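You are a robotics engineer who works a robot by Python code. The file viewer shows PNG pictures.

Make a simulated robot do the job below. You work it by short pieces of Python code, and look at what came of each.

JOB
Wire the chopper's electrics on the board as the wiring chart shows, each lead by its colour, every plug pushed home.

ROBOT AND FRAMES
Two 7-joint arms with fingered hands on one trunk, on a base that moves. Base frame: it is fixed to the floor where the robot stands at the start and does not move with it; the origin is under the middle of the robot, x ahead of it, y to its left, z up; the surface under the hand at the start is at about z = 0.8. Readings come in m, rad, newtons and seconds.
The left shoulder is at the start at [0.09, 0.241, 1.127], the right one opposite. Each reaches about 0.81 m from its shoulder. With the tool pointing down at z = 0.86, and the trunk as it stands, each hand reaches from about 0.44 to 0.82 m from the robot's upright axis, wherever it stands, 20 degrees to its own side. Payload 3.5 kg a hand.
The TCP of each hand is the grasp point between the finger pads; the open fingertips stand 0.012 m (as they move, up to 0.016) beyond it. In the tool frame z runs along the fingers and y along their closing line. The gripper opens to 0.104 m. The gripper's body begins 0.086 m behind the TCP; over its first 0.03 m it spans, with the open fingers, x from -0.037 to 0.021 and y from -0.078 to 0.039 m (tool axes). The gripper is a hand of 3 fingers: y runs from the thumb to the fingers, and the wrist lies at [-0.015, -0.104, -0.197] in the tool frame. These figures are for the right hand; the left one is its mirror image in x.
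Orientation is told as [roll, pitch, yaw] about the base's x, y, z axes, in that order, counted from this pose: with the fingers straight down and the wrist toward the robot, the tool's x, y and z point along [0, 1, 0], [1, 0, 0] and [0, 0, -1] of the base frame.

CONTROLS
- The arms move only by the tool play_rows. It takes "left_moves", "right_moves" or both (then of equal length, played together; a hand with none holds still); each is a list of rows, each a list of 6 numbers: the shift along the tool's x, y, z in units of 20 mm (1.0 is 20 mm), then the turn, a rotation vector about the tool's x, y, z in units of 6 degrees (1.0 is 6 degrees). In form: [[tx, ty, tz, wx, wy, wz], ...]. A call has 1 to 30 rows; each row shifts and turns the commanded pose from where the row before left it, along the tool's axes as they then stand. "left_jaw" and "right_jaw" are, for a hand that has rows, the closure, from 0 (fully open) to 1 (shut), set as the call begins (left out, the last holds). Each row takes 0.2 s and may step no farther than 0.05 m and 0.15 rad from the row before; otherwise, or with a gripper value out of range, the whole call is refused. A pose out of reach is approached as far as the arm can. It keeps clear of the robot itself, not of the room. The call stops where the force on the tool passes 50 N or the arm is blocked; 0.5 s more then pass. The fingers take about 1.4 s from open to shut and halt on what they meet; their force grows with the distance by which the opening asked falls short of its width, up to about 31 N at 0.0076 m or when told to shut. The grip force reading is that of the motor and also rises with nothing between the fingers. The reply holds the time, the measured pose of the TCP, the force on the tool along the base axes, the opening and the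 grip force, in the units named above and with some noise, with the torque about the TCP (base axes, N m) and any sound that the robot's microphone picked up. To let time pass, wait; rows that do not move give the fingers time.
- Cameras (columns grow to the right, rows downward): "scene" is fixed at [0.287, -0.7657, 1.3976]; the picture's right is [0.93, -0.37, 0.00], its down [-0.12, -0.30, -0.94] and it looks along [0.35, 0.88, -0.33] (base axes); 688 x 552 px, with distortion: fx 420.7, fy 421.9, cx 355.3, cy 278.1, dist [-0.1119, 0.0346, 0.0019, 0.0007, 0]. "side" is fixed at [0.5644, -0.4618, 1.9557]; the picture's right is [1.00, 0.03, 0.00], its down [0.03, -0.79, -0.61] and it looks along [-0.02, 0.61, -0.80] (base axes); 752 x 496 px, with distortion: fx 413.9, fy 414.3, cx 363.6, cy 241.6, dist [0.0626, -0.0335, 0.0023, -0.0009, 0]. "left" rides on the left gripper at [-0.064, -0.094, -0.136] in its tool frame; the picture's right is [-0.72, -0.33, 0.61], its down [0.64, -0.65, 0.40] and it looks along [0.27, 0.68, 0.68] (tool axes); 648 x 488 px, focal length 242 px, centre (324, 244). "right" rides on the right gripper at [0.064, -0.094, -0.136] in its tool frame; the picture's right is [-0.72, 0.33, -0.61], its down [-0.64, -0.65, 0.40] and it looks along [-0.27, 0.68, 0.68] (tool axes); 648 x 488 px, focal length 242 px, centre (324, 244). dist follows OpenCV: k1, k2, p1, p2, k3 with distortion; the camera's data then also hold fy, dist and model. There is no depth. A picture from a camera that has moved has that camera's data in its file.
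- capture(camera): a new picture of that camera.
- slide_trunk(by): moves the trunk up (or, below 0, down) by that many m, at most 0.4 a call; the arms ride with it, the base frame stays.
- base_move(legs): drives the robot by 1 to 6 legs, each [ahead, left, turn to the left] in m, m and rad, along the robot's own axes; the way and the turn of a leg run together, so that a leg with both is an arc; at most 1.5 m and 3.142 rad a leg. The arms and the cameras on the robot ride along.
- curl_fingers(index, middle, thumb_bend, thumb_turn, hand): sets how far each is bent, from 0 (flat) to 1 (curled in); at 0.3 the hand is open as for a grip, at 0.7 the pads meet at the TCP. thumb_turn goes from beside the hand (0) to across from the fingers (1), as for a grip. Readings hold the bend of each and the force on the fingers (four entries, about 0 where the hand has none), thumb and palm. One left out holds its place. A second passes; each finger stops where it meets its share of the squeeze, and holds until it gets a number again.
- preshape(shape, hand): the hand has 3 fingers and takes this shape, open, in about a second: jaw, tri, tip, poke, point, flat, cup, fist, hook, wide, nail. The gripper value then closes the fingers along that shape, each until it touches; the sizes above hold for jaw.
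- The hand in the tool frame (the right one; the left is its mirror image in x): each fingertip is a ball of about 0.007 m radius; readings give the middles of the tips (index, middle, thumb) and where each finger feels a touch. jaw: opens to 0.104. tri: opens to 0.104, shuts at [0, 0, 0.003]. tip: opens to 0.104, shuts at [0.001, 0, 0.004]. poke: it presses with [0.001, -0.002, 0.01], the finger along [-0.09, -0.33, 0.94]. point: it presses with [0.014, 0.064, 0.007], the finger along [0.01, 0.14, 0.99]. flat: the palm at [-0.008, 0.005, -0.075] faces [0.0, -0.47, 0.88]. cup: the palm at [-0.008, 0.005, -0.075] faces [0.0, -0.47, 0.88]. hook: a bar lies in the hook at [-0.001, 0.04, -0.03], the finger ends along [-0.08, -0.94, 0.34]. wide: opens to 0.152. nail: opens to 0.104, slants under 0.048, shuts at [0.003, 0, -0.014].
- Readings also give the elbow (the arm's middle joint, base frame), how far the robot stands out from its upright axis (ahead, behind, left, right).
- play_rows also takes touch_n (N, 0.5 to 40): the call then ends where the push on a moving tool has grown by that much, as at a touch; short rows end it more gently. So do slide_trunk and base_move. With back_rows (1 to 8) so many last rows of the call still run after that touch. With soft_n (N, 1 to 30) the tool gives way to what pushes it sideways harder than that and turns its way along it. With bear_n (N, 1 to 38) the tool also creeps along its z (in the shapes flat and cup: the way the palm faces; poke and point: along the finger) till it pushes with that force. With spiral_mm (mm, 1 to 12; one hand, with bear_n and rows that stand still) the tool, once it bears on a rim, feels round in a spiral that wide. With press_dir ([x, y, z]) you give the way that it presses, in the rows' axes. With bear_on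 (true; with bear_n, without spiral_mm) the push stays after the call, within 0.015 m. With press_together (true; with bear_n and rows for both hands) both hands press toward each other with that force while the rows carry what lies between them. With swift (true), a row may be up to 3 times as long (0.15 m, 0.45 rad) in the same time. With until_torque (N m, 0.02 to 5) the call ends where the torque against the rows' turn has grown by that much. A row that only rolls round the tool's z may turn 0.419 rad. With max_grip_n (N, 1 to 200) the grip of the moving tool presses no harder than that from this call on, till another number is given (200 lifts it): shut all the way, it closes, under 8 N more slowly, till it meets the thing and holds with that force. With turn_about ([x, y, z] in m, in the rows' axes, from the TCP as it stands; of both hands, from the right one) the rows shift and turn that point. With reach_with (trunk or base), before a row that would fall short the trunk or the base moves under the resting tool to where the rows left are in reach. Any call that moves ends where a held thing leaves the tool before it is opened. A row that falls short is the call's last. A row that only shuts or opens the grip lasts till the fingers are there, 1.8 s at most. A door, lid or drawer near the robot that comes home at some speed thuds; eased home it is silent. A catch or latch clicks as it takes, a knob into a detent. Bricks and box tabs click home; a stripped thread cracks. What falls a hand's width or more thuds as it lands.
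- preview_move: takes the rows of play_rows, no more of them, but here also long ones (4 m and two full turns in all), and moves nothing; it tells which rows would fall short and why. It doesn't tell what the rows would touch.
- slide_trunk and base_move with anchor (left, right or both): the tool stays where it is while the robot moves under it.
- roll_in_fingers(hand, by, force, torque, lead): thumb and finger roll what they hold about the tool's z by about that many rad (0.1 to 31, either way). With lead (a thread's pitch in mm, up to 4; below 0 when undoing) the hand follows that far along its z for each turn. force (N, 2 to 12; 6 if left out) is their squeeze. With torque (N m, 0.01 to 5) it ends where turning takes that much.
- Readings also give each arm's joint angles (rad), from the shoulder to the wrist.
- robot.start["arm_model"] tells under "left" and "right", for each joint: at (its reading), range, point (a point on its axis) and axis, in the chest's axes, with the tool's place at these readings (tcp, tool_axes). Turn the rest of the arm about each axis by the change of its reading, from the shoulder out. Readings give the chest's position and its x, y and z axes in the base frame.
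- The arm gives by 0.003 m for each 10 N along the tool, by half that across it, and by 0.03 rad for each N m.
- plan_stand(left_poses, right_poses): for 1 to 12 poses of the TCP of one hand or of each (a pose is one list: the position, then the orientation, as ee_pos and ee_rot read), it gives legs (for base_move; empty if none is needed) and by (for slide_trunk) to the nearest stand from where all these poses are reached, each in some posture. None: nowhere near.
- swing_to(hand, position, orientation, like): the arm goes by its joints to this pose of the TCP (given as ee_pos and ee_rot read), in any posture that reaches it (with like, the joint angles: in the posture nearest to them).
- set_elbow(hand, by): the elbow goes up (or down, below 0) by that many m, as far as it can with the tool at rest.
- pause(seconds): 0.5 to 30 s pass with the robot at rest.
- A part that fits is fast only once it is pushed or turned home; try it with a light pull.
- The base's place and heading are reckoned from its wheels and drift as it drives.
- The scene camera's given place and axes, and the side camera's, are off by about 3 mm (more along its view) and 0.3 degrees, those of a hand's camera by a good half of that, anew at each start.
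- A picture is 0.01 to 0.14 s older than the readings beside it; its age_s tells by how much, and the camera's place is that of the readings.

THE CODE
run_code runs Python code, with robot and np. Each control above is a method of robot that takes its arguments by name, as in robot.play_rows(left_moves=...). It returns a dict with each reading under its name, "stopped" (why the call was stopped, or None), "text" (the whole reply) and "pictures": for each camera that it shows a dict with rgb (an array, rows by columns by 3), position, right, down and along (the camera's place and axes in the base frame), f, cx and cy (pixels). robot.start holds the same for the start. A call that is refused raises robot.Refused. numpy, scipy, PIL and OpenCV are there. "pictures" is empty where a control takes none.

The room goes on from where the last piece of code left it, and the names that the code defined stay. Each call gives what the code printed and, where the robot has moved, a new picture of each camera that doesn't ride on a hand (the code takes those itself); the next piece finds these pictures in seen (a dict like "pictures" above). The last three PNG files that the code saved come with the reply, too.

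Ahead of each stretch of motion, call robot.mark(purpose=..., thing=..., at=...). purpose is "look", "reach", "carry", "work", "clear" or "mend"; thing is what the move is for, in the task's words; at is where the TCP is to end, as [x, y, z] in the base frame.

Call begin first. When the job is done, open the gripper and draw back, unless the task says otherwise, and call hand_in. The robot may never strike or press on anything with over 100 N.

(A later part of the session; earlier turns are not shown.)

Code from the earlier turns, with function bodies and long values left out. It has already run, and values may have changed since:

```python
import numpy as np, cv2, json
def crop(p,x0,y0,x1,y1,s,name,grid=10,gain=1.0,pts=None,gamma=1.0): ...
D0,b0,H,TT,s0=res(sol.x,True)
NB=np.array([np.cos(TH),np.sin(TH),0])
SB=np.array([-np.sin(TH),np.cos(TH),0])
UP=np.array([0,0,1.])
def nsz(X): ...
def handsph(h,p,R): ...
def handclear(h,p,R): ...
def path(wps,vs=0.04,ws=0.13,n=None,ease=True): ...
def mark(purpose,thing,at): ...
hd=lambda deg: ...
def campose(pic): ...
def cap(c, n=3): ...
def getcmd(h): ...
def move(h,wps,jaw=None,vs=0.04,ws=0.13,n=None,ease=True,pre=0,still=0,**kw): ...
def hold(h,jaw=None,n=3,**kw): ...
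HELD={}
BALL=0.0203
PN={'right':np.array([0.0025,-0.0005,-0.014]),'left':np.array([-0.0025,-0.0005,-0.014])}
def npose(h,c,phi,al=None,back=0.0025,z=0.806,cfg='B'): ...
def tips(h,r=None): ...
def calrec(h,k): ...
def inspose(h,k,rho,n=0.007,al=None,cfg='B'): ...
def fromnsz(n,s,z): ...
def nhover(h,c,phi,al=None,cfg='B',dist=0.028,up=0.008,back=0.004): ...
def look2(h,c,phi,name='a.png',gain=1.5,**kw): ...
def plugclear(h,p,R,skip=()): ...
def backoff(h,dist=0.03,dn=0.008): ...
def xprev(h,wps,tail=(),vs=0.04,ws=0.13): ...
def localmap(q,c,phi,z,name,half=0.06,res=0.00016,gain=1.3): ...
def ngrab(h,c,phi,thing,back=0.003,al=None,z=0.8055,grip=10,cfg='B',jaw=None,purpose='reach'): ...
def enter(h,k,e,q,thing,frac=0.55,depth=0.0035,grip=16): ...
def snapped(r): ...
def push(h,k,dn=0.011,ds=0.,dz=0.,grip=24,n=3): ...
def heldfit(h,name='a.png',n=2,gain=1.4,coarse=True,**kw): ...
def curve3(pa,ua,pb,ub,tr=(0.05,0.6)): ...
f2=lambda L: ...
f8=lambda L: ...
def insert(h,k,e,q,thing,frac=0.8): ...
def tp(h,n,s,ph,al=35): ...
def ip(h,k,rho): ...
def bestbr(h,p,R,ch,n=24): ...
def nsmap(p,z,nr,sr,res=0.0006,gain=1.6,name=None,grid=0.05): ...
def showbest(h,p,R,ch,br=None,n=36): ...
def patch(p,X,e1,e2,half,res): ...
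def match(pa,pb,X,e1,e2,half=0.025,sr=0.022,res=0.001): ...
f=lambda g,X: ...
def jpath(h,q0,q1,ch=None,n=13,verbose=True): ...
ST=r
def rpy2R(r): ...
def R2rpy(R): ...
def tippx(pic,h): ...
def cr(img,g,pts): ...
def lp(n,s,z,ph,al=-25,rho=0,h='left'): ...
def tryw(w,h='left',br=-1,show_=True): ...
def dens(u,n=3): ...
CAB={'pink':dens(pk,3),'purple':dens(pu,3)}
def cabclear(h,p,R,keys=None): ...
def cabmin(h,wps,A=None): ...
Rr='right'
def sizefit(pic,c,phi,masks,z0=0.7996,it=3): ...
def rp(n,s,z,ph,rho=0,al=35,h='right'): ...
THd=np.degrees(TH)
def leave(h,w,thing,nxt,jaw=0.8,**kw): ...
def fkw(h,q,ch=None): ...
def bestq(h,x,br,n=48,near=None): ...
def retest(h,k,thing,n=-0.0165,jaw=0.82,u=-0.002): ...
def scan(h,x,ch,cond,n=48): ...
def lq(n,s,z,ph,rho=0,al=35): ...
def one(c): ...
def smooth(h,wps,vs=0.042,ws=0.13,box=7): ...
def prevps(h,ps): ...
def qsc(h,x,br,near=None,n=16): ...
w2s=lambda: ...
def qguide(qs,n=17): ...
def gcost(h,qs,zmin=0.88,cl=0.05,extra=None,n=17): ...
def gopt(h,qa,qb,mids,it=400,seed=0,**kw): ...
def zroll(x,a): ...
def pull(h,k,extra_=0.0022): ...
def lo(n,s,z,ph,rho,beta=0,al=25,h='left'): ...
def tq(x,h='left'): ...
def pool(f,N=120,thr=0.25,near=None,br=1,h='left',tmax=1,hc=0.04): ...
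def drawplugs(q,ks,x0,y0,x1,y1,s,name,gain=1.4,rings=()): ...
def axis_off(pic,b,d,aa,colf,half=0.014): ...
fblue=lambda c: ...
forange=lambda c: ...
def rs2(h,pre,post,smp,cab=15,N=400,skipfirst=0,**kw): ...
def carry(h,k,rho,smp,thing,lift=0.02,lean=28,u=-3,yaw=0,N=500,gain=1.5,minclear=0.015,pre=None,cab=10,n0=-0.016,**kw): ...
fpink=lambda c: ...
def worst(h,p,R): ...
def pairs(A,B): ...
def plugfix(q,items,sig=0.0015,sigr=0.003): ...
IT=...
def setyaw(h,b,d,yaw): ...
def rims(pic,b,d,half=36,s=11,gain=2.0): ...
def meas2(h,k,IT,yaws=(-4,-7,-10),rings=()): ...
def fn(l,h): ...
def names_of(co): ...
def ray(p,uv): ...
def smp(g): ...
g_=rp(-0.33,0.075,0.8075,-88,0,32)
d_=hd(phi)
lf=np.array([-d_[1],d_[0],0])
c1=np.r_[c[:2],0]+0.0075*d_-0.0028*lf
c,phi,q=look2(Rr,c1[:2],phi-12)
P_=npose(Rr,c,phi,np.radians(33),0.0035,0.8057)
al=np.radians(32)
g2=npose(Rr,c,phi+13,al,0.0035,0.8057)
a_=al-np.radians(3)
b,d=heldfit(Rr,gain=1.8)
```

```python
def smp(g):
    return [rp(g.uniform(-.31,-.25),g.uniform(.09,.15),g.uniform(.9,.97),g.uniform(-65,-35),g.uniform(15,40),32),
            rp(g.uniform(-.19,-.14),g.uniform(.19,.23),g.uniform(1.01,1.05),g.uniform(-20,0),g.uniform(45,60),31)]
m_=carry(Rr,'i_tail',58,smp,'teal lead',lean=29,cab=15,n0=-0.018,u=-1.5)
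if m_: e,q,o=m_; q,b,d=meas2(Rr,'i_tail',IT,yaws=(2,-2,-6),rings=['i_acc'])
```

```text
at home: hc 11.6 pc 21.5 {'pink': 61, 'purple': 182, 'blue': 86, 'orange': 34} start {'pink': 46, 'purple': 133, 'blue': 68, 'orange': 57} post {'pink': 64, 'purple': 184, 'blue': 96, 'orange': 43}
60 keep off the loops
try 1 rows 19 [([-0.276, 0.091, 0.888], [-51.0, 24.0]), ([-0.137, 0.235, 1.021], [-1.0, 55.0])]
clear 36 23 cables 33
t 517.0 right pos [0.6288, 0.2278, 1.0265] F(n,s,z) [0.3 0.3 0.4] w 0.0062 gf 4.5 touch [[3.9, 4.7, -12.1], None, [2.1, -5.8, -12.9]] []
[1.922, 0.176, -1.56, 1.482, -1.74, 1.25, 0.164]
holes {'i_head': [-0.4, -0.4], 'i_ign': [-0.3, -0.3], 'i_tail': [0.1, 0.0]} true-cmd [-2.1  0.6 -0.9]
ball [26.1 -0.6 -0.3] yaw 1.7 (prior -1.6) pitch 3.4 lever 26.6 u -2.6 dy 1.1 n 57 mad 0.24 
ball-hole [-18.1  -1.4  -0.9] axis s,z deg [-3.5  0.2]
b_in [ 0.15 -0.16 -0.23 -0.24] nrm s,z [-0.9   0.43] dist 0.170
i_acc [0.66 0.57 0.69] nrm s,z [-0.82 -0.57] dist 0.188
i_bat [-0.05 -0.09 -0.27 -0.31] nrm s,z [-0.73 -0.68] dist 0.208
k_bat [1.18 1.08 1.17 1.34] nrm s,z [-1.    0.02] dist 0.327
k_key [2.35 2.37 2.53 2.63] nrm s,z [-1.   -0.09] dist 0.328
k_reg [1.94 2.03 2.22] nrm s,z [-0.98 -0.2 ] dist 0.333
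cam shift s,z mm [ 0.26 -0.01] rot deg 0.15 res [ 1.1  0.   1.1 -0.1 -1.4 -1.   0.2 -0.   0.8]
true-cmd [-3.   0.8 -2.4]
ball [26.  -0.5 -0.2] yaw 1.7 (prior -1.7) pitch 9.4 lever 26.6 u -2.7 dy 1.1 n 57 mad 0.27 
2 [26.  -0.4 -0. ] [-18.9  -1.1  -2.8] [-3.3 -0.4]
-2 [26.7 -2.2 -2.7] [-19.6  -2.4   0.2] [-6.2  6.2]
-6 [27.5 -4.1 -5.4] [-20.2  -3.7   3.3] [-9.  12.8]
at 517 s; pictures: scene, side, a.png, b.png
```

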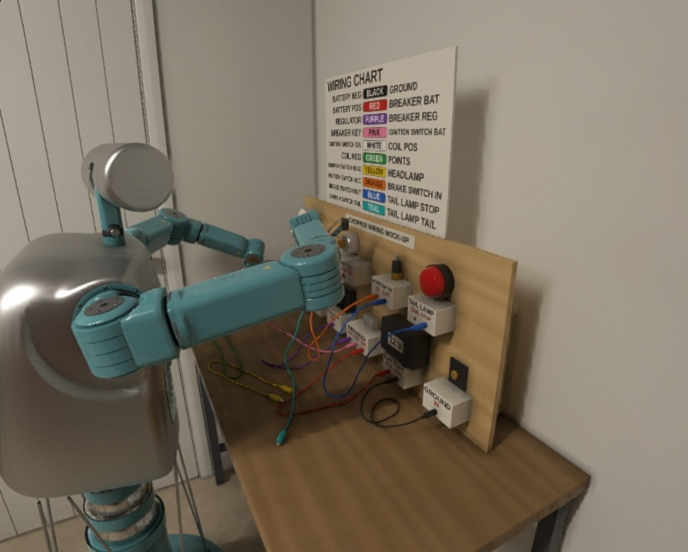

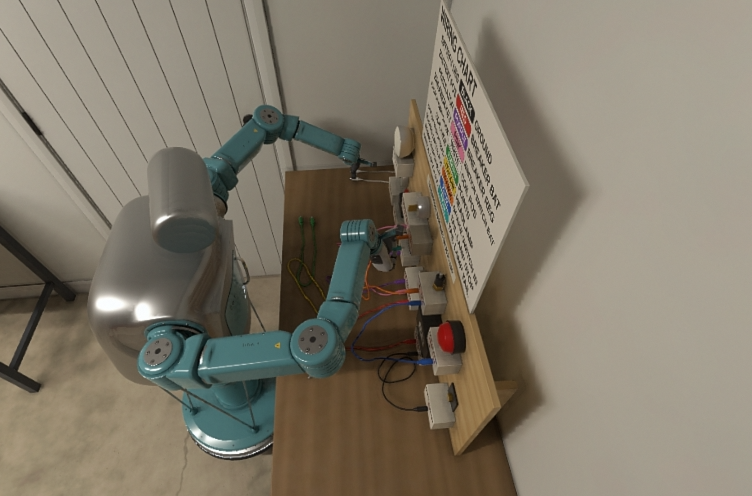

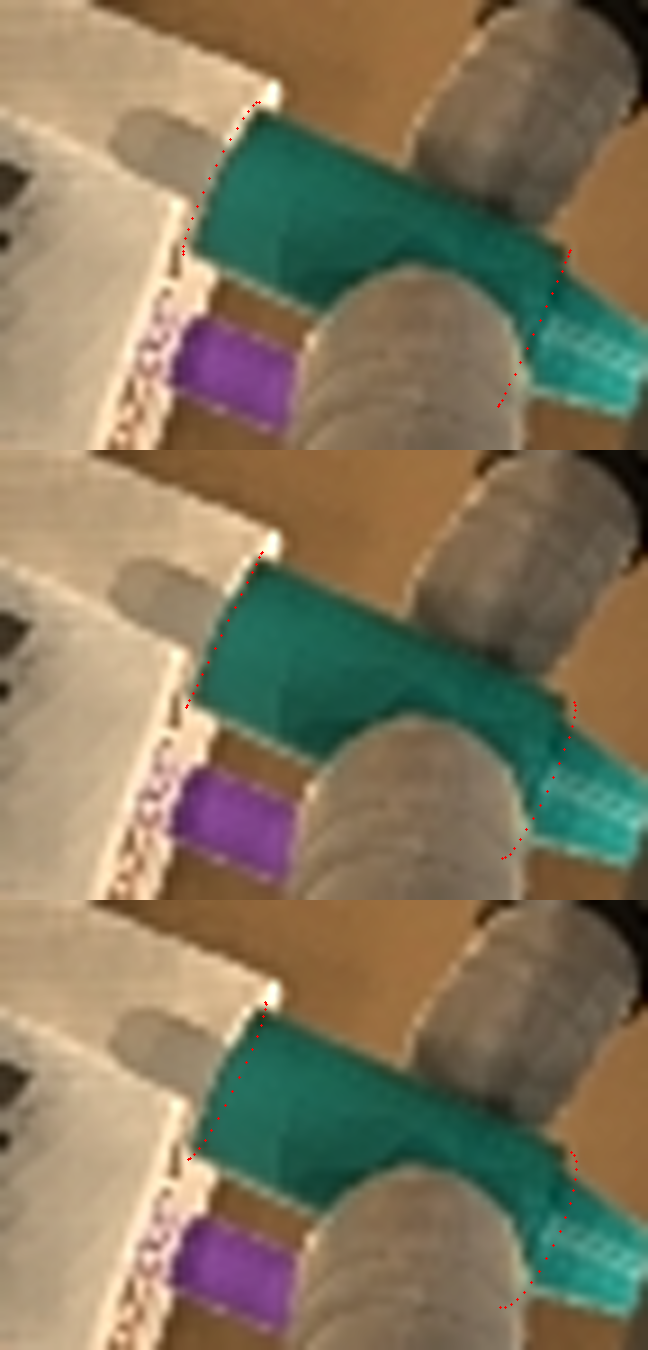

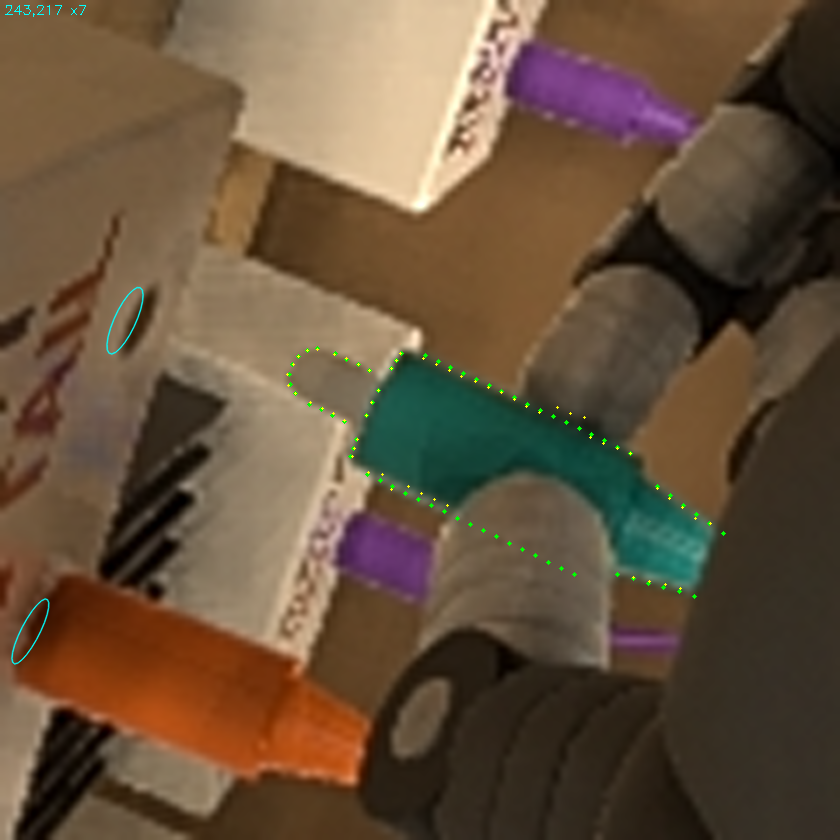

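```python
def pretilt(h,q,down=4.,left=0.):
    """a held axis that, when lined up with the socket, leaves the real one nose down (and left) by so many degrees"""
    b,d=HELD[h]; Rt=campose(q)[1]; D=Rt@d+np.radians(down)*UP-np.radians(left)*SB; return b,Rt.T@(D/np.linalg.norm(D))
e,q,o=m_; HELD[Rr]=setyaw(Rr,b,d,1.2); b,d=HELD[Rr]; p,Rt=campose(q); e=(nsz(p+Rt@b)-nsz(H['i_tail']))[0]-np.array([0,0,0.0006]); print(e*1e3,np.degrees(np.array([SB,UP])@Rt@d))
HELD[Rr]=pretilt(Rr,q,4.5)
r=enter(Rr,'i_tail',e,q,'teal lead',frac=0.95,grip=14,depth=0.003); HELD[Rr]=(b,d); calrec(Rr,'i_tail'); print(ST['right_fingertips'])
pr=cap(Rr,6); crop(pr,275,250,355,318,11,'a.png',gain=1.8,grid=10)
```

```text
[-18.19174839  -1.56721486  -1.23214256] [-3.91321497  1.00886191]
clear 10.1 24.0 every row is in reach
t 518.5 right pos [0.6474, 0.2311, 1.0294] F(n,s,z) [-5.  -0.6 -1.6] w 0.0061 gf 12.8 touch [[5.6, 5.1, -9.6], None, [2.8, -7.0, -13.4]] []
   ff [9.2, 0.0, 0.1, 0.0, 7.1, 0.0]
{'h': 'right', 'k': 'i_tail', 'cmd': array([-21.4,  -1.9,   5.6]), 'meas': array([-24.1,  -1.8,   6. ]), 'F': array([-5. , -0.6, -1.6])}
[[0.0032, 0.0088, -0.0131], [-0.0077, -0.003, -0.0581], [0.0027, -0.0136, -0.0147]]
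at 518 s; pictures: scene, side, a.png
```

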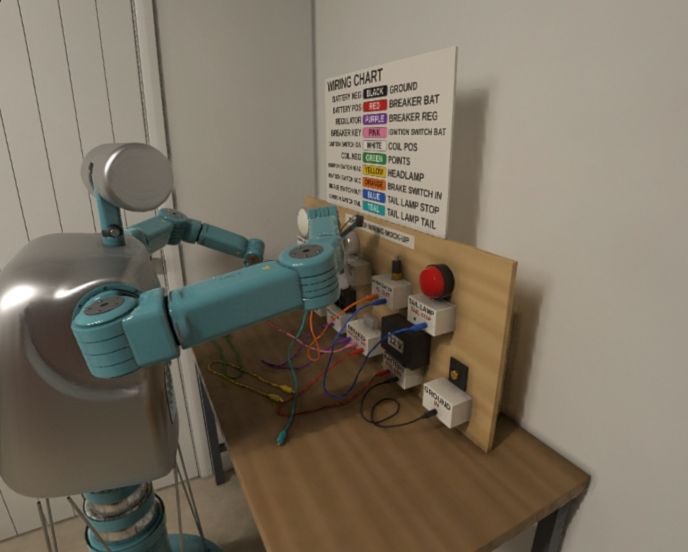

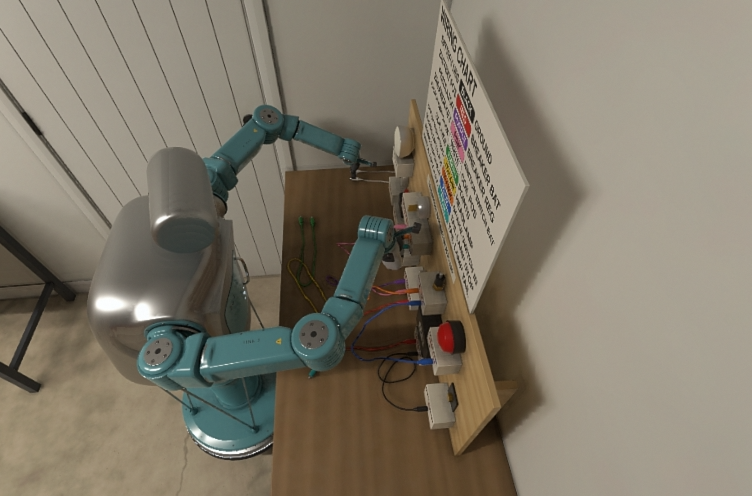

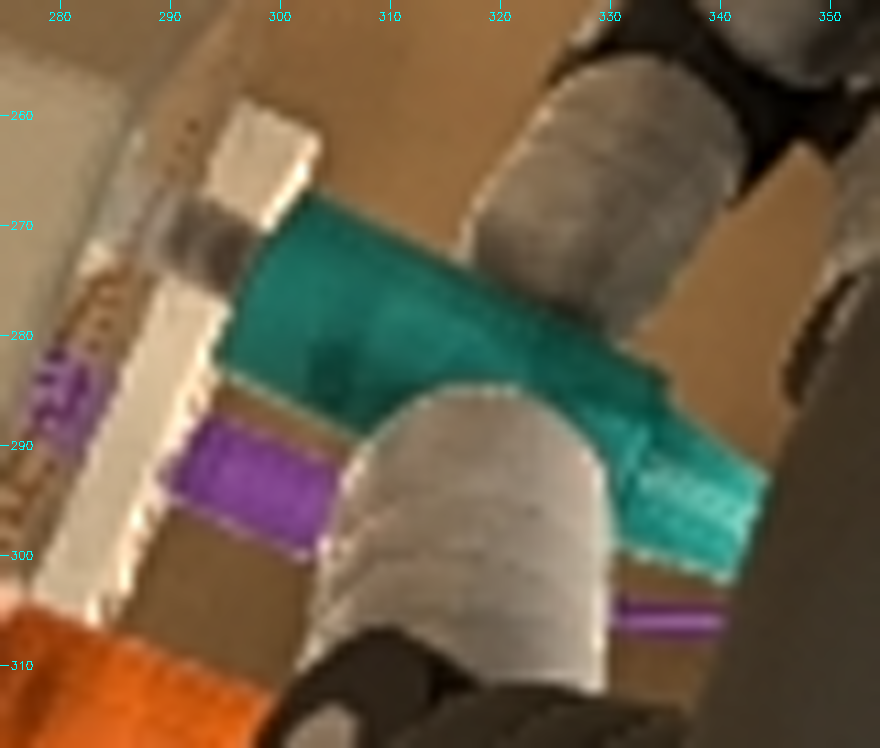

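```python
ok=push(Rr,'i_tail',0.0135,0.0,-0.0008,grip=30,n=4); print(ST['right_fingertips']); pr=cap(Rr,4); crop(pr,275,250,355,318,11,'a.png',gain=1.8,grid=10)
if ok: print('held',pull(Rr,'i_tail')); pr=cap(Rr,4); crop(pr,275,250,355,318,11,'b.png',gain=1.8,grid=10)
```

```text
t 519.7 right pos [0.6551, 0.2319, 1.0286] F(n,s,z) [-19.1  -3.6  -3.1] w 0.0056 gf 29.8 touch [[2.3, 5.2, -9.5], None, [1.1, -6.2, -9.6]] ['heard: snap']
{'h': 'right', 'k': 'i_tail', 'cmd': array([-9.3, -3.4,  3.3]), 'meas': array([-18.2,  -1.9,   3.3]), 'F': array([-19.1,  -3.6,  -3.1])}
[[0.003, 0.0104, -0.0131], [-0.0077, -0.003, -0.0581], [0.0009, -0.011, -0.0165]]
t 520.5 right pos [0.6538, 0.2312, 1.0291] F(n,s,z) [ 0.7 -1.6 -0.6] w 0.0049 gf 9.8 touch [[1.7, 4.7, -11.4], None, [3.0, -7.1, -10.9]] []
{'h': 'right', 'k': 'i_tail', 'cmd': array([-19.4,  -4. ,   2.5]), 'meas': array([-19.2,  -3.1,   2.2]), 'F': array([ 0.7, -1.6, -0.6])}
t 521.4 right pos [0.6518, 0.2307, 1.0287] F(n,s,z) [ 2.3 -0.4 -1. ] w 0.0052 gf 13.8 touch [[6.0, 5.2, -10.5], None, [3.8, -7.4, -10.3]] []
{'h': 'right', 'k': 'i_tail', 'cmd': array([-19.8,  -4.3,   2.9]), 'meas': array([-18.2,  -3.5,   2.9]), 'F': array([ 2.3, -0.4, -1. ])}
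held True
at 522 s; pictures: scene, side, a.png, b.png
```

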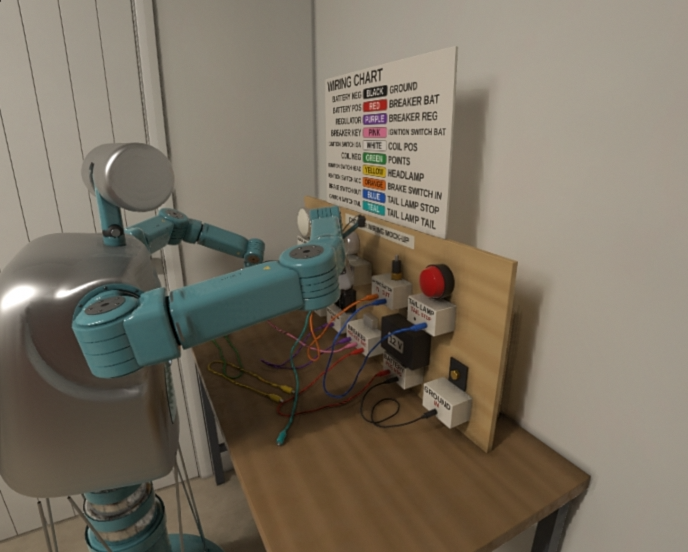

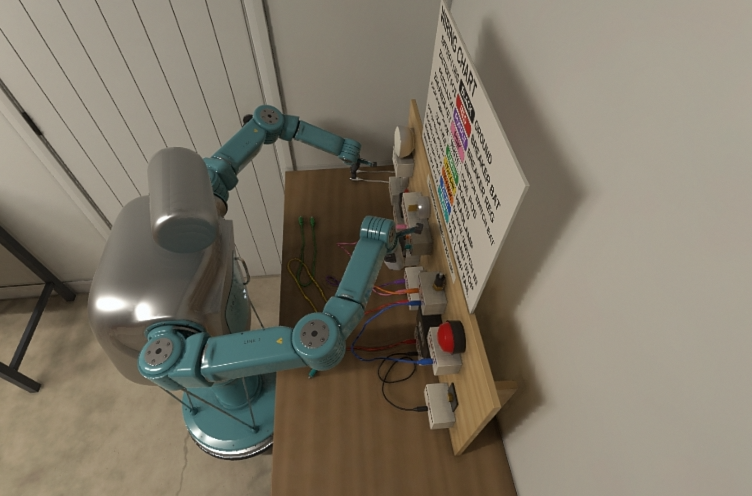

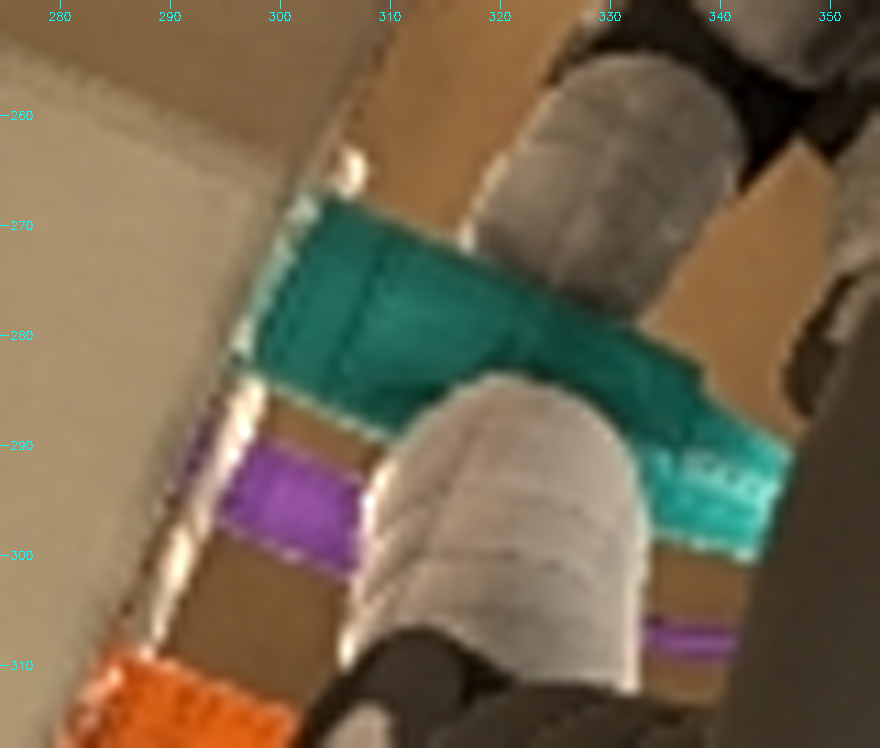

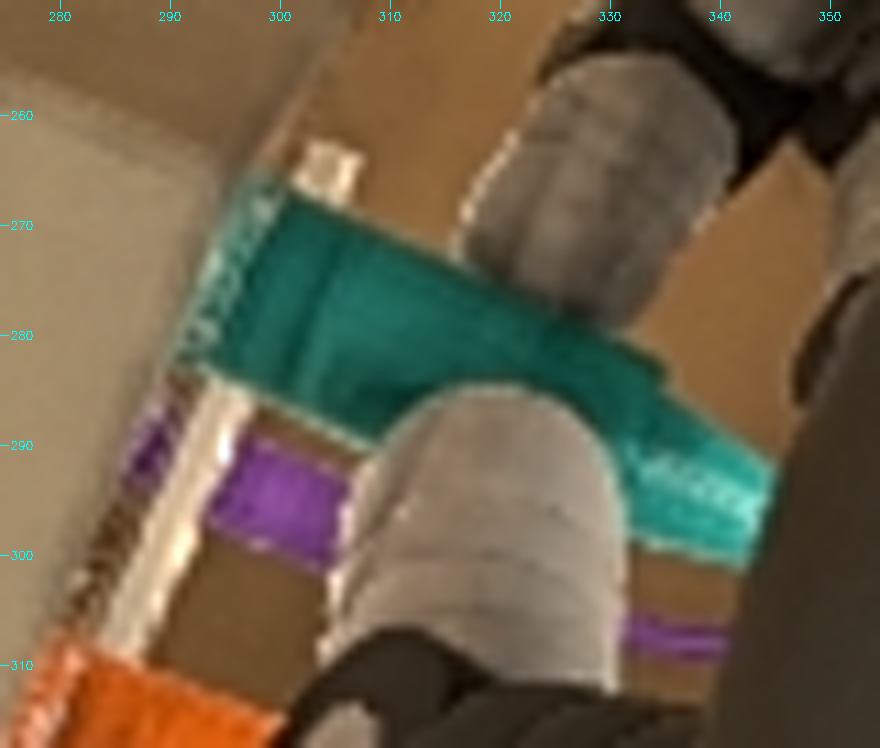

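```python
pd_=cap('side',4); ps_=cap('scene',4)
nsmap(ps_,0.806,(-0.40,-0.1),(-0.15,0.25),res=0.0005,name='a.png',grid=0.02)
crop(ps_,240,270,460,460,4,'b.png',gain=1.6,grid=20); crop(pd_,280,210,450,410,4,'c.png',gain=1.6,grid=20)
print({k:nsz(v[::max(1,len(v)//8)]).round(2).tolist() for k,v in CAB.items()})
```

```text
{'pink': [[-0.04, 0.3, 1.04], [-0.08, 0.31, 1.03], [-0.12, 0.29, 1.01], [-0.16, 0.29, 0.99], [-0.2, 0.34, 0.92], [-0.17, 0.28, 0.95], [-0.13, 0.23, 0.9], [-0.1, 0.21, 0.84], [-0.05, 0.18, 0.86]], 'purple': [[-0.04, 0.33, 0.87], [-0.05, 0.33, 0.86], [-0.07, 0.33, 0.86], [-0.08, 0.33, 0.85], [-0.09, 0.33, 0.84], [-0.11, 0.32, 0.82], [-0.13, 0.31, 0.81], [-0.15, 0.29, 0.81], [-0.17, 0.28, 0.81], [-0.18, 0.27, 0.81], [-0.19, 0.26, 0.81]], 'blue': [[-0.03, 0.06, 1.03], [-0.08, 0.05, 1.02], [-0.13, 0.04, 0.97], [-0.17, 0.03, 0.92], [-0.17, 0.0, 0.87], [-0.14, -0.03, 0.89], [-0.11, -0.06, 0.98], [-0.08, -0.08, 1.02]], 'orange': [[-0.03, 0.27, 1.03], [-0.08, 0.27, 1.0], [-0.1, 0.24, 0.96], [-0.13, 0.2, 0.92], [-0.12, 0.18, 0.88], [-0.13, 0.21, 0.84], [-0.12, 0.19, 0.9], [-0.09, 0.14, 0.97], [-0.05, 0.1, 1.02]]}
at 522 s; pictures: a.png, b.png, c.png
```

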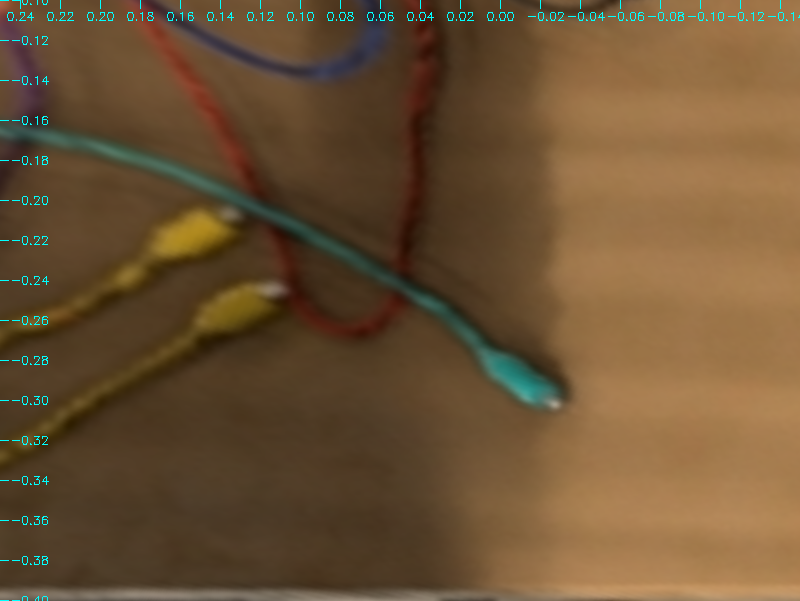

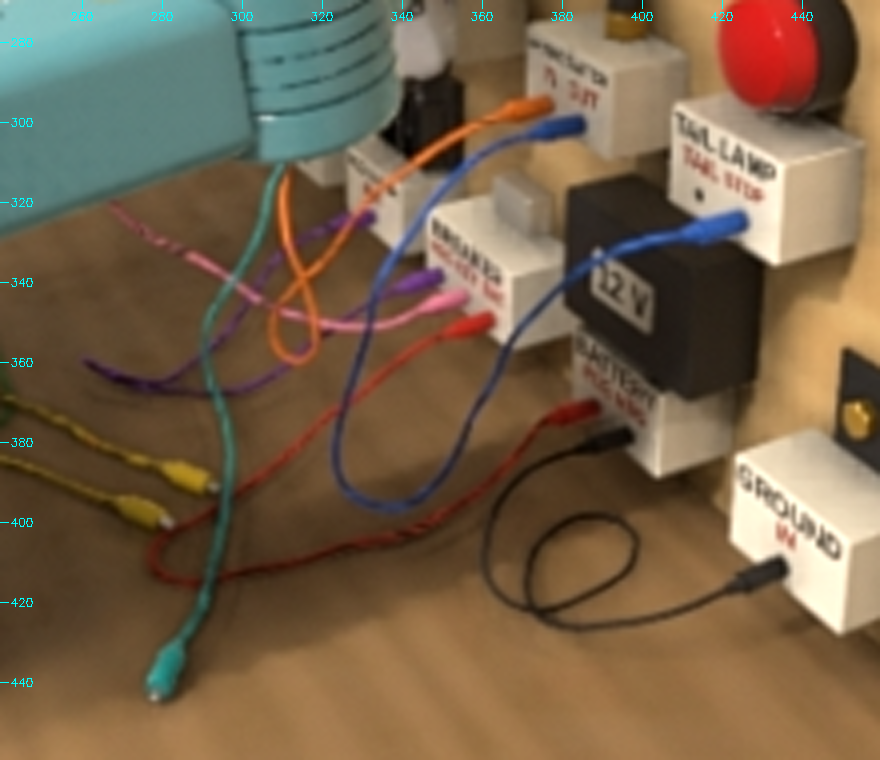

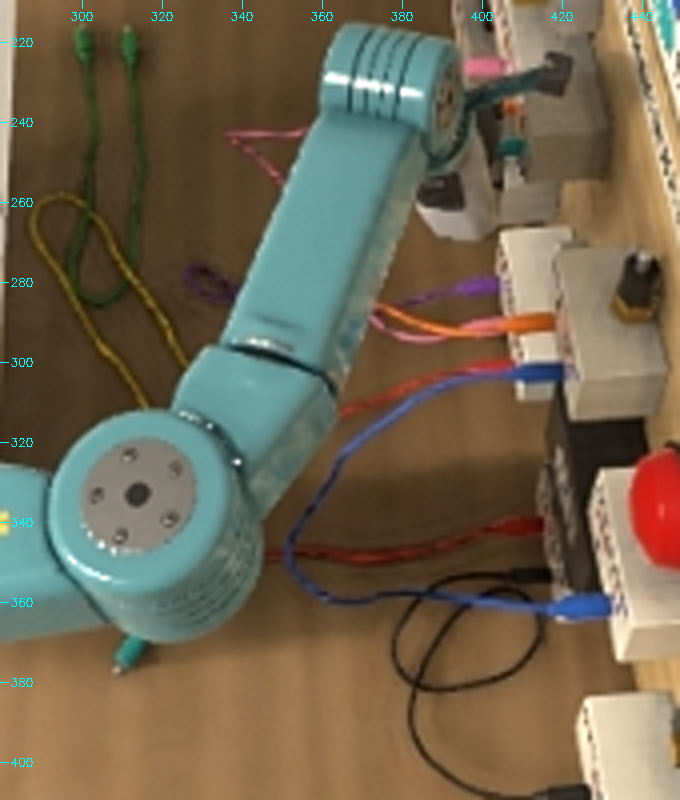

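```python
def dens(P,n=12):
    P=np.array([fromnsz(*x_) for x_ in P]); return np.vstack([a+(b_-a)*np.linspace(0,1,n)[:,None] for a,b_ in zip(P[:-1],P[1:])])
CAB['teal']=dens([(-0.09,0.225,1.01),(-0.125,0.21,0.95),(-0.15,0.19,0.87),(-0.18,0.15,0.815)])
nsmap(pd_,0.806,(-0.34,-0.24),(-0.06,0.04),res=0.00015,name='a.png',grid=0.02)
for al in(12,15,18,21,24):
    for ph in(-115,-128):
        h_,P_=tp(Rr,-0.292,-0.010,ph,al); Hv=nhover(Rr,fromnsz(-0.292,-0.010,0),ph+THd,np.radians(al),up=0.012); print(al,ph,'%.2f'%qsc(Rr,P_,1)[0],cabclear(Rr,*P_,keys=('blue','teal')),cabclear(Rr,*Hv,keys=('blue','teal')))
for al in(8,14,20):
    for rho in(90,100,110,120):
        P_=inspose(Rr,'t_tail',rho,al=np.radians(al)); X,r_=handsph(Rr,*P_); pp=H['t_stop']-np.linspace(0,0.04,21)[:,None]*NB
        dd=np.linalg.norm(X[:,None]-pp[None],axis=2).min(1)-r_-0.0065
        print(al,rho,'%.2f'%qsc(Rr,P_,1)[0],'hc %.1f pc %.1f'%(handclear(Rr,*P_)*1e3,plugclear(Rr,*P_)*1e3),cabclear(Rr,*P_,keys=('blue',)),[(int(j),round(dd[j]*1e3,1)) for j in np.argsort(dd)[:4]],worst(Rr,*P_)[0][:2])
```

```text
12 -115 0.59 {'blue': 6, 'teal': 145} {'blue': 15, 'teal': 159}
12 -128 0.54 {'blue': 16, 'teal': 149} {'blue': 30, 'teal': 162}
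15 -115 0.61 {'blue': -2, 'teal': 140} {'blue': 6, 'teal': 154}
15 -128 0.56 {'blue': 13, 'teal': 145} {'blue': 22, 'teal': 156}
18 -115 0.57 {'blue': -11, 'teal': 135} {'blue': -3, 'teal': 147}
18 -128 0.58 {'blue': 5, 'teal': 140} {'blue': 11, 'teal': 151}
21 -115 0.52 {'blue': -20, 'teal': 129} {'blue': -11, 'teal': 137}
21 -128 0.59 {'blue': -1, 'teal': 136} {'blue': 0, 'teal': 145}
24 -115 0.48 {'blue': -28, 'teal': 123} {'blue': -18, 'teal': 126}
24 -128 0.60 {'blue': -8, 'teal': 131} {'blue': -10, 'teal': 139}
8 90 0.50 hc 2.5 pc 2.5 {'blue': 10} [(7, np.float64(2.6)), (6, np.float64(7.2)), (8, np.float64(11.9)), (5, np.float64(12.6))] (8, 2.5)
8 100 0.51 hc 2.5 pc 6.2 {'blue': 13} [(8, np.float64(6.3)), (7, np.float64(8.5)), (6, np.float64(10.0)), (5, np.float64(11.8))] (8, 2.5)
8 110 0.52 hc 2.5 pc 1.6 {'blue': 9} [(8, np.float64(1.7)), (10, np.float64(12.8)), (5, np.float64(13.0)), (6, np.float64(14.3))] (8, 2.5)
8 120 0.52 hc 2.5 pc -1.3 {'blue': 7} [(8, np.float64(-1.2)), (10, np.float64(6.5)), (11, np.float64(14.8)), (9, np.float64(14.8))] (8, 2.5)
14 90 0.61 hc 7.7 pc 1.9 {'blue': 8} [(7, np.float64(2.0)), (6, np.float64(5.0)), (5, np.float64(10.2)), (8, np.float64(11.5))] (8, 7.7)
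14 100 0.65 hc 7.7 pc 5.7 {'blue': 11} [(8, np.float64(5.8)), (6, np.float64(7.9)), (7, np.float64(8.0)), (5, np.float64(9.4))] (8, 7.7)
14 110 0.66 hc 7.7 pc 1.0 {'blue': 7} [(8, np.float64(1.1)), (5, np.float64(10.6)), (6, np.float64(12.4)), (10, np.float64(13.1))] (8, 7.7)
14 120 0.66 hc 7.7 pc -2.1 {'blue': 4} [(8, np.float64(-2.0)), (10, np.float64(6.8)), (5, np.float64(13.4)), (11, np.float64(14.8))] (8, 7.7)
20 90 0.66 hc 8.4 pc 1.3 {'blue': 7} [(7, np.float64(1.2)), (6, np.float64(3.0)), (5, np.float64(8.6)), (8, np.float64(11.0))] (11, 8.4)
20 100 0.75 hc 8.4 pc 5.1 {'blue': 9} [(8, np.float64(5.2)), (6, np.float64(6.0)), (7, np.float64(7.3)), (5, np.float64(7.8))] (11, 8.4)
20 110 0.80 hc 8.4 pc 0.1 {'blue': 5} [(8, np.float64(0.2)), (5, np.float64(8.8)), (6, np.float64(10.6)), (10, np.float64(13.5))] (11, 8.4)
20 120 0.80 hc 8.4 pc -3.3 {'blue': 2} [(8, np.float64(-3.2)), (10, np.float64(7.2)), (5, np.float64(11.6)), (11, np.float64(14.9))] (11, 8.4)
at 522 s; pictures: a.png
```

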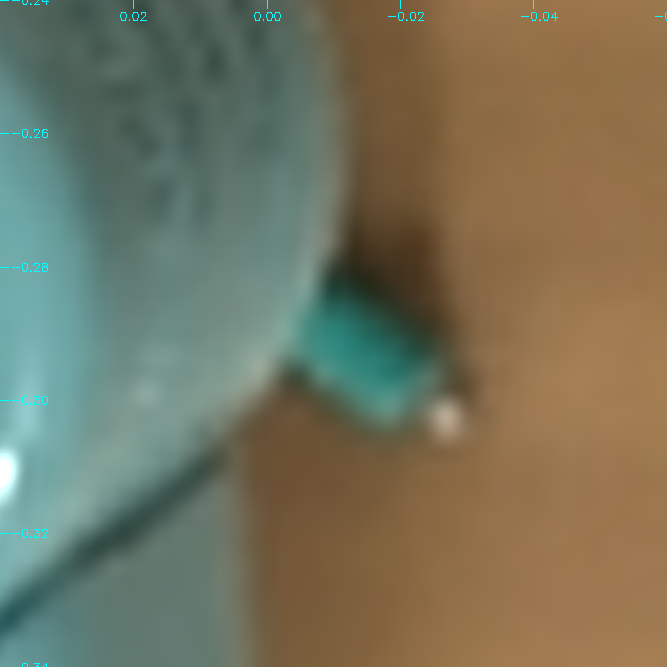

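```python
for al in(28,33):
    for ph in(-125,-115,-108,-100,-92):
        h_,P_=tp(Rr,-0.2915,-0.0105,ph,al); X,r_=handsph(Rr,*P_); D_=np.linalg.norm(X[:,None]-CAB['blue'][None],axis=2)-r_[:,None]; j,i_=np.unravel_index(D_.argmin(),D_.shape)
        print(al,ph,'%.2f'%qsc(Rr,P_,1)[0],cabclear(Rr,*P_,keys=('blue','teal','orange')),j,nsz(X[j]).round(2),nsz(CAB['blue'][i_]).round(2))
for al in(18,22,25,28,32):
    for rho in(-28,-22,-17):
        P_=inspose(Rr,'t_tail',rho,n=0.005,al=np.radians(al)); print(al,rho,'%.2f'%qsc(Rr,P_,1)[0],'pc %.1f'%(plugclear(Rr,*P_)*1e3),cabclear(Rr,*P_,keys=('blue',)),worst(Rr,*P_)[:2])
```

```text
28 -125 0.51 {'blue': -25, 'orange': 74, 'teal': 124} 2 [[-0.15  0.02  0.96]] [[-0.14  0.04  0.96]]
28 -115 0.41 {'blue': -37, 'orange': 58, 'teal': 114} 2 [[-0.15  0.04  0.96]] [[-0.14  0.04  0.95]]
28 -108 0.35 {'blue': -25, 'orange': 51, 'teal': 101} 2 [[-0.16  0.06  0.96]] [[-0.14  0.04  0.95]]
28 -100 0.34 {'blue': -6, 'orange': 49, 'teal': 87} 2 [[-0.17  0.07  0.96]] [[-0.14  0.04  0.95]]
28 -92 0.37 {'blue': 13, 'orange': 52, 'teal': 77} 2 [[-0.18  0.09  0.96]] [[-0.14  0.04  0.95]]
33 -125 0.43 {'blue': -37, 'orange': 65, 'teal': 117} 2 [[-0.14  0.03  0.95]] [[-0.14  0.04  0.95]]
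33 -115 0.33 {'blue': -39, 'orange': 49, 'teal': 102} 2 [[-0.15  0.05  0.95]] [[-0.14  0.04  0.95]]
33 -108 0.34 {'blue': -20, 'orange': 43, 'teal': 86} 2 [[-0.16  0.07  0.95]] [[-0.14  0.04  0.95]]
33 -100 0.36 {'blue': 1, 'orange': 42, 'teal': 72} 2 [[-0.17  0.09  0.95]] [[-0.14  0.04  0.95]]
33 -92 0.39 {'blue': 16, 'orange': 47, 'teal': 63} 1 [[-0.2   0.03  0.95]] [[-0.16  0.03  0.93]]
18 -28 0.17 pc 6.1 {'blue': 19} [(0, -19.9, [0.004, 0.083, 1.109]), (1, 5.0, [-0.02, 0.089, 1.12])]
18 -22 0.15 pc 3.2 {'blue': 16} [(0, -19.9, [0.004, 0.074, 1.124]), (1, 5.0, [-0.02, 0.08, 1.135])]
18 -17 0.14 pc 0.8 {'blue': 13} [(0, -19.9, [0.004, 0.066, 1.136]), (1, 5.8, [-0.02, 0.07, 1.147])]
22 -28 0.16 pc 6.1 {'blue': 17} [(0, -10.5, [-0.006, 0.083, 1.11]), (12, 9.1, [-0.017, -0.085, 1.049])]
22 -22 0.15 pc 3.2 {'blue': 14} [(0, -10.5, [-0.006, 0.074, 1.125]), (12, 9.1, [-0.017, -0.087, 1.047])]
22 -17 0.13 pc 0.9 {'blue': 11} [(0, -10.5, [-0.006, 0.066, 1.137]), (12, 9.1, [-0.017, -0.088, 1.045])]
25 -28 0.16 pc 6.1 {'blue': 16} [(0, -3.3, [-0.013, 0.083, 1.111]), (12, 9.2, [-0.017, -0.085, 1.049])]
25 -22 0.14 pc 3.2 {'blue': 13} [(0, -3.3, [-0.013, 0.075, 1.125]), (12, 9.2, [-0.017, -0.087, 1.047])]
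25 -17 0.13 pc 0.9 {'blue': 10} [(0, -3.3, [-0.013, 0.066, 1.137]), (12, 9.2, [-0.017, -0.088, 1.045])]
28 -28 0.15 pc 6.2 {'blue': 15} [(0, 3.8, [-0.02, 0.083, 1.111]), (12, 9.4, [-0.017, -0.085, 1.049])]
28 -22 0.14 pc 3.2 {'blue': 12} [(0, 3.8, [-0.02, 0.075, 1.125]), (12, 9.4, [-0.017, -0.087, 1.047])]
28 -17 0.14 pc 0.9 {'blue': 9} [(0, 3.8, [-0.02, 0.066, 1.137]), (12, 9.4, [-0.017, -0.088, 1.045])]
32 -28 0.14 pc 6.2 {'blue': 14} [(12, 9.6, [-0.017, -0.085, 1.049]), (11, 10.9, [-0.018, -0.042, 1.026])]
32 -22 0.13 pc 3.2 {'blue': 10} [(12, 9.6, [-0.017, -0.087, 1.047]), (11, 10.9, [-0.018, -0.041, 1.028])]
32 -17 0.15 pc 0.9 {'blue': 8} [(12, 9.6, [-0.017, -0.088, 1.045]), (11, 10.9, [-0.018, -0.041, 1.03])]
at 522 s; pictures: none, as the robot has not moved
```

```python
c=fromnsz(-0.2915,-0.0105,0)[:2]; phi=-125+THd; al=np.radians(32); G_=npose(Rr,c,phi+16,al,0.004,0.806); Hv=(G_[0]+0.034*UP-0.012*NB,G_[1])
print(cabclear(Rr,*Hv),cabclear(Rr,*G_))
def smp(g):
    return [rp(g.uniform(-.2,-.13),g.uniform(.14,.2),g.uniform(1.05,1.1),g.uniform(-25,0),g.uniform(40,58),30),
            rp(g.uniform(-.33,-.28),g.uniform(.0,.08),g.uniform(.92,1.0),g.uniform(-90,-55),g.uniform(5,30),32)]
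bo=backoff(Rr); print(cabclear(Rr,*bo))
w=rs2(Rr,[bo],[(Hv[0]+0.03*UP-0.015*NB,Hv[1])],smp,cab=5,N=300,minclear=0.010,tail=[Hv,G_],skip=('i_tail',))
if w:
    w=w+[Hv]; print(xprev(Rr,w,tail=[G_]),[min(cabclear(Rr,*x_).values()) for x_ in path([getcmd(Rr)]+w,ease=False)])
    leave(Rr,w,'teal lead','teal lead',jaw=0.785)
    c,phi,q=look2(Rr,c,phi); print(nsz(np.r_[c[:2],0.8]),phi-THd)
```

```text
{'pink': 136, 'purple': 208, 'blue': -6, 'orange': 46, 'teal': 102} {'pink': 115, 'purple': 190, 'blue': -23, 'orange': 44, 'teal': 90}
{'pink': 89, 'purple': 210, 'blue': 70, 'orange': 40, 'teal': 51}
60 keep off the loops
try 1 rows 20 [([-0.161, 0.151, 1.041], [-10.0, 46.0]), ([-0.278, 0.067, 0.946], [-66.0, 22.0])]
(True, 'every row is in reach', 21) [36, 38, 32, 49, 74, 97, 106, 114, 123, 125, 123, 119, 114, 107, 100, 96, 93, 60, 22, -6]
t 527.7 right pos [0.3971, -0.051, 0.8273] F(n,s,z) [-0.7 -0.   1. ] w 0.0218 gf 0.2 touch None []
[1.73, 0.374, -2.016, 1.67, -0.965, 1.613, 1.7]
plug [ 0.4056 -0.048   0.8062] phi -118.6 pitch -0.1 n 22 mad 0.45
[[-0.29316053 -0.0109539   0.8       ]] -125.23277680520965
at 528 s; pictures: scene, side, a.png
```

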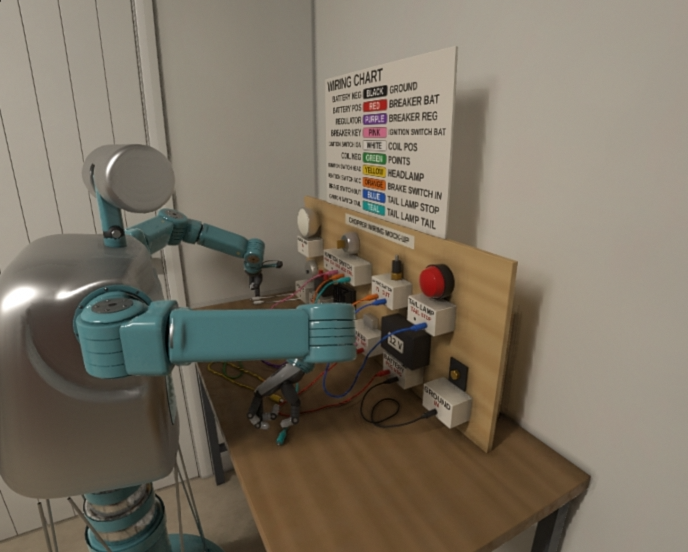

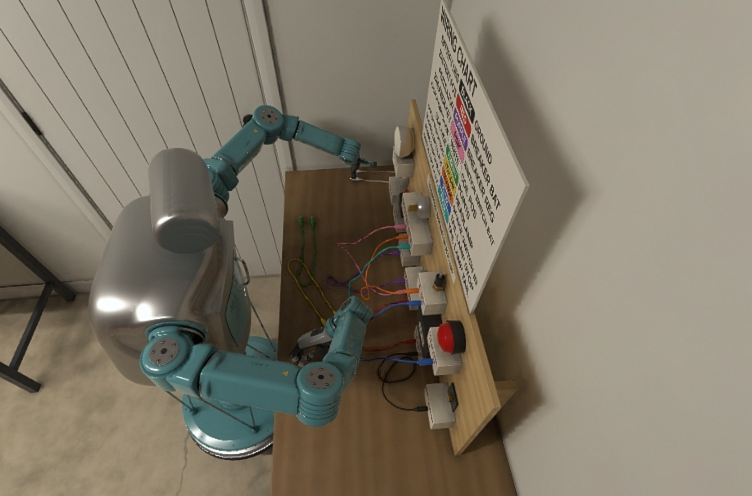

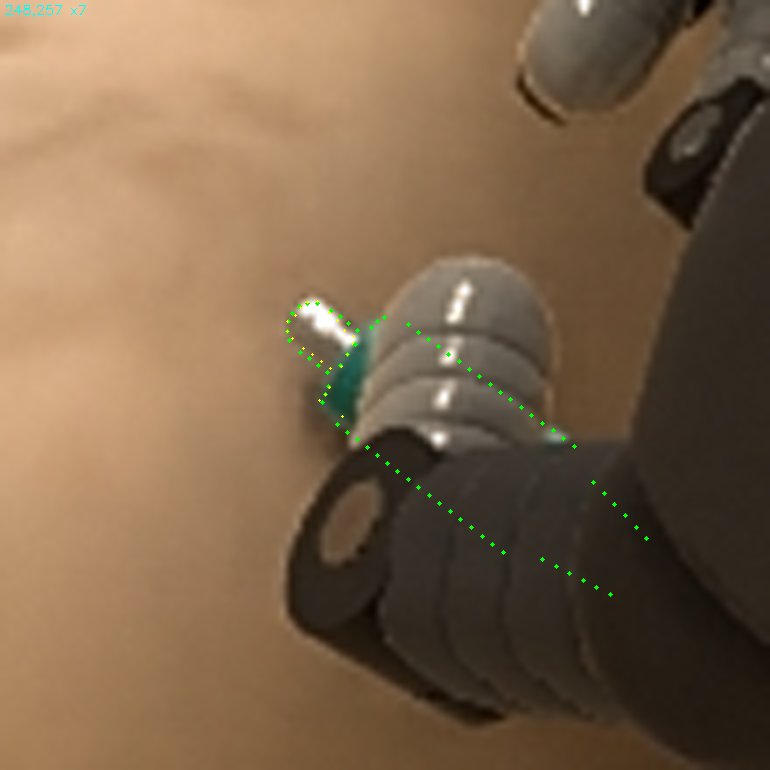

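```python
cc=np.r_[c[:2],0]-0.004*hd(phi)
r=ngrab(Rr,cc,phi+13,'teal lead',back=0.0,z=0.8057,al=np.radians(33))
b,d=HELD[Rr]; HELD[Rr]=(b+0.004*d,d); b,d=heldfit(Rr,gain=1.6); print(ST['right_joint angles'])
```

```text
t 529.1 right pos [0.4062, -0.0492, 0.7944] F(n,s,z) [-0.7 -1.   7. ] w 0.0222 gf 0.0 touch [[-3.2, 21.0, -8.2], None, [-0.5, -21.3, -6.9]] []
   ff [3.2, 0.0, 0.1, 0.0, 3.5, 0.0] pinch z 0.8071
t 530.4 right pos [0.4061, -0.0481, 0.7925] F(n,s,z) [0.2 0.4 3.4] w 0.0099 gf 10.5 touch [[2.8, 6.7, -11.6], None, [1.7, -7.3, -15.9]] []
   ff [9.2, 0.1, 0.0, 0.0, 7.4, 0.0] tips [[4.0, 9.7, -14.6], [2.6, -12.7, -17.7]]
ball [24.6 -0.5 -2. ] yaw 2.8 (prior -3.7) pitch 2.1 lever 25.0 u 0.3 dy -0.2 n 54 mad 0.23 
[1.655, 0.34, -2.037, 1.539, -0.988, 1.592, 1.658]
at 530 s; pictures: scene, side, a.png
```

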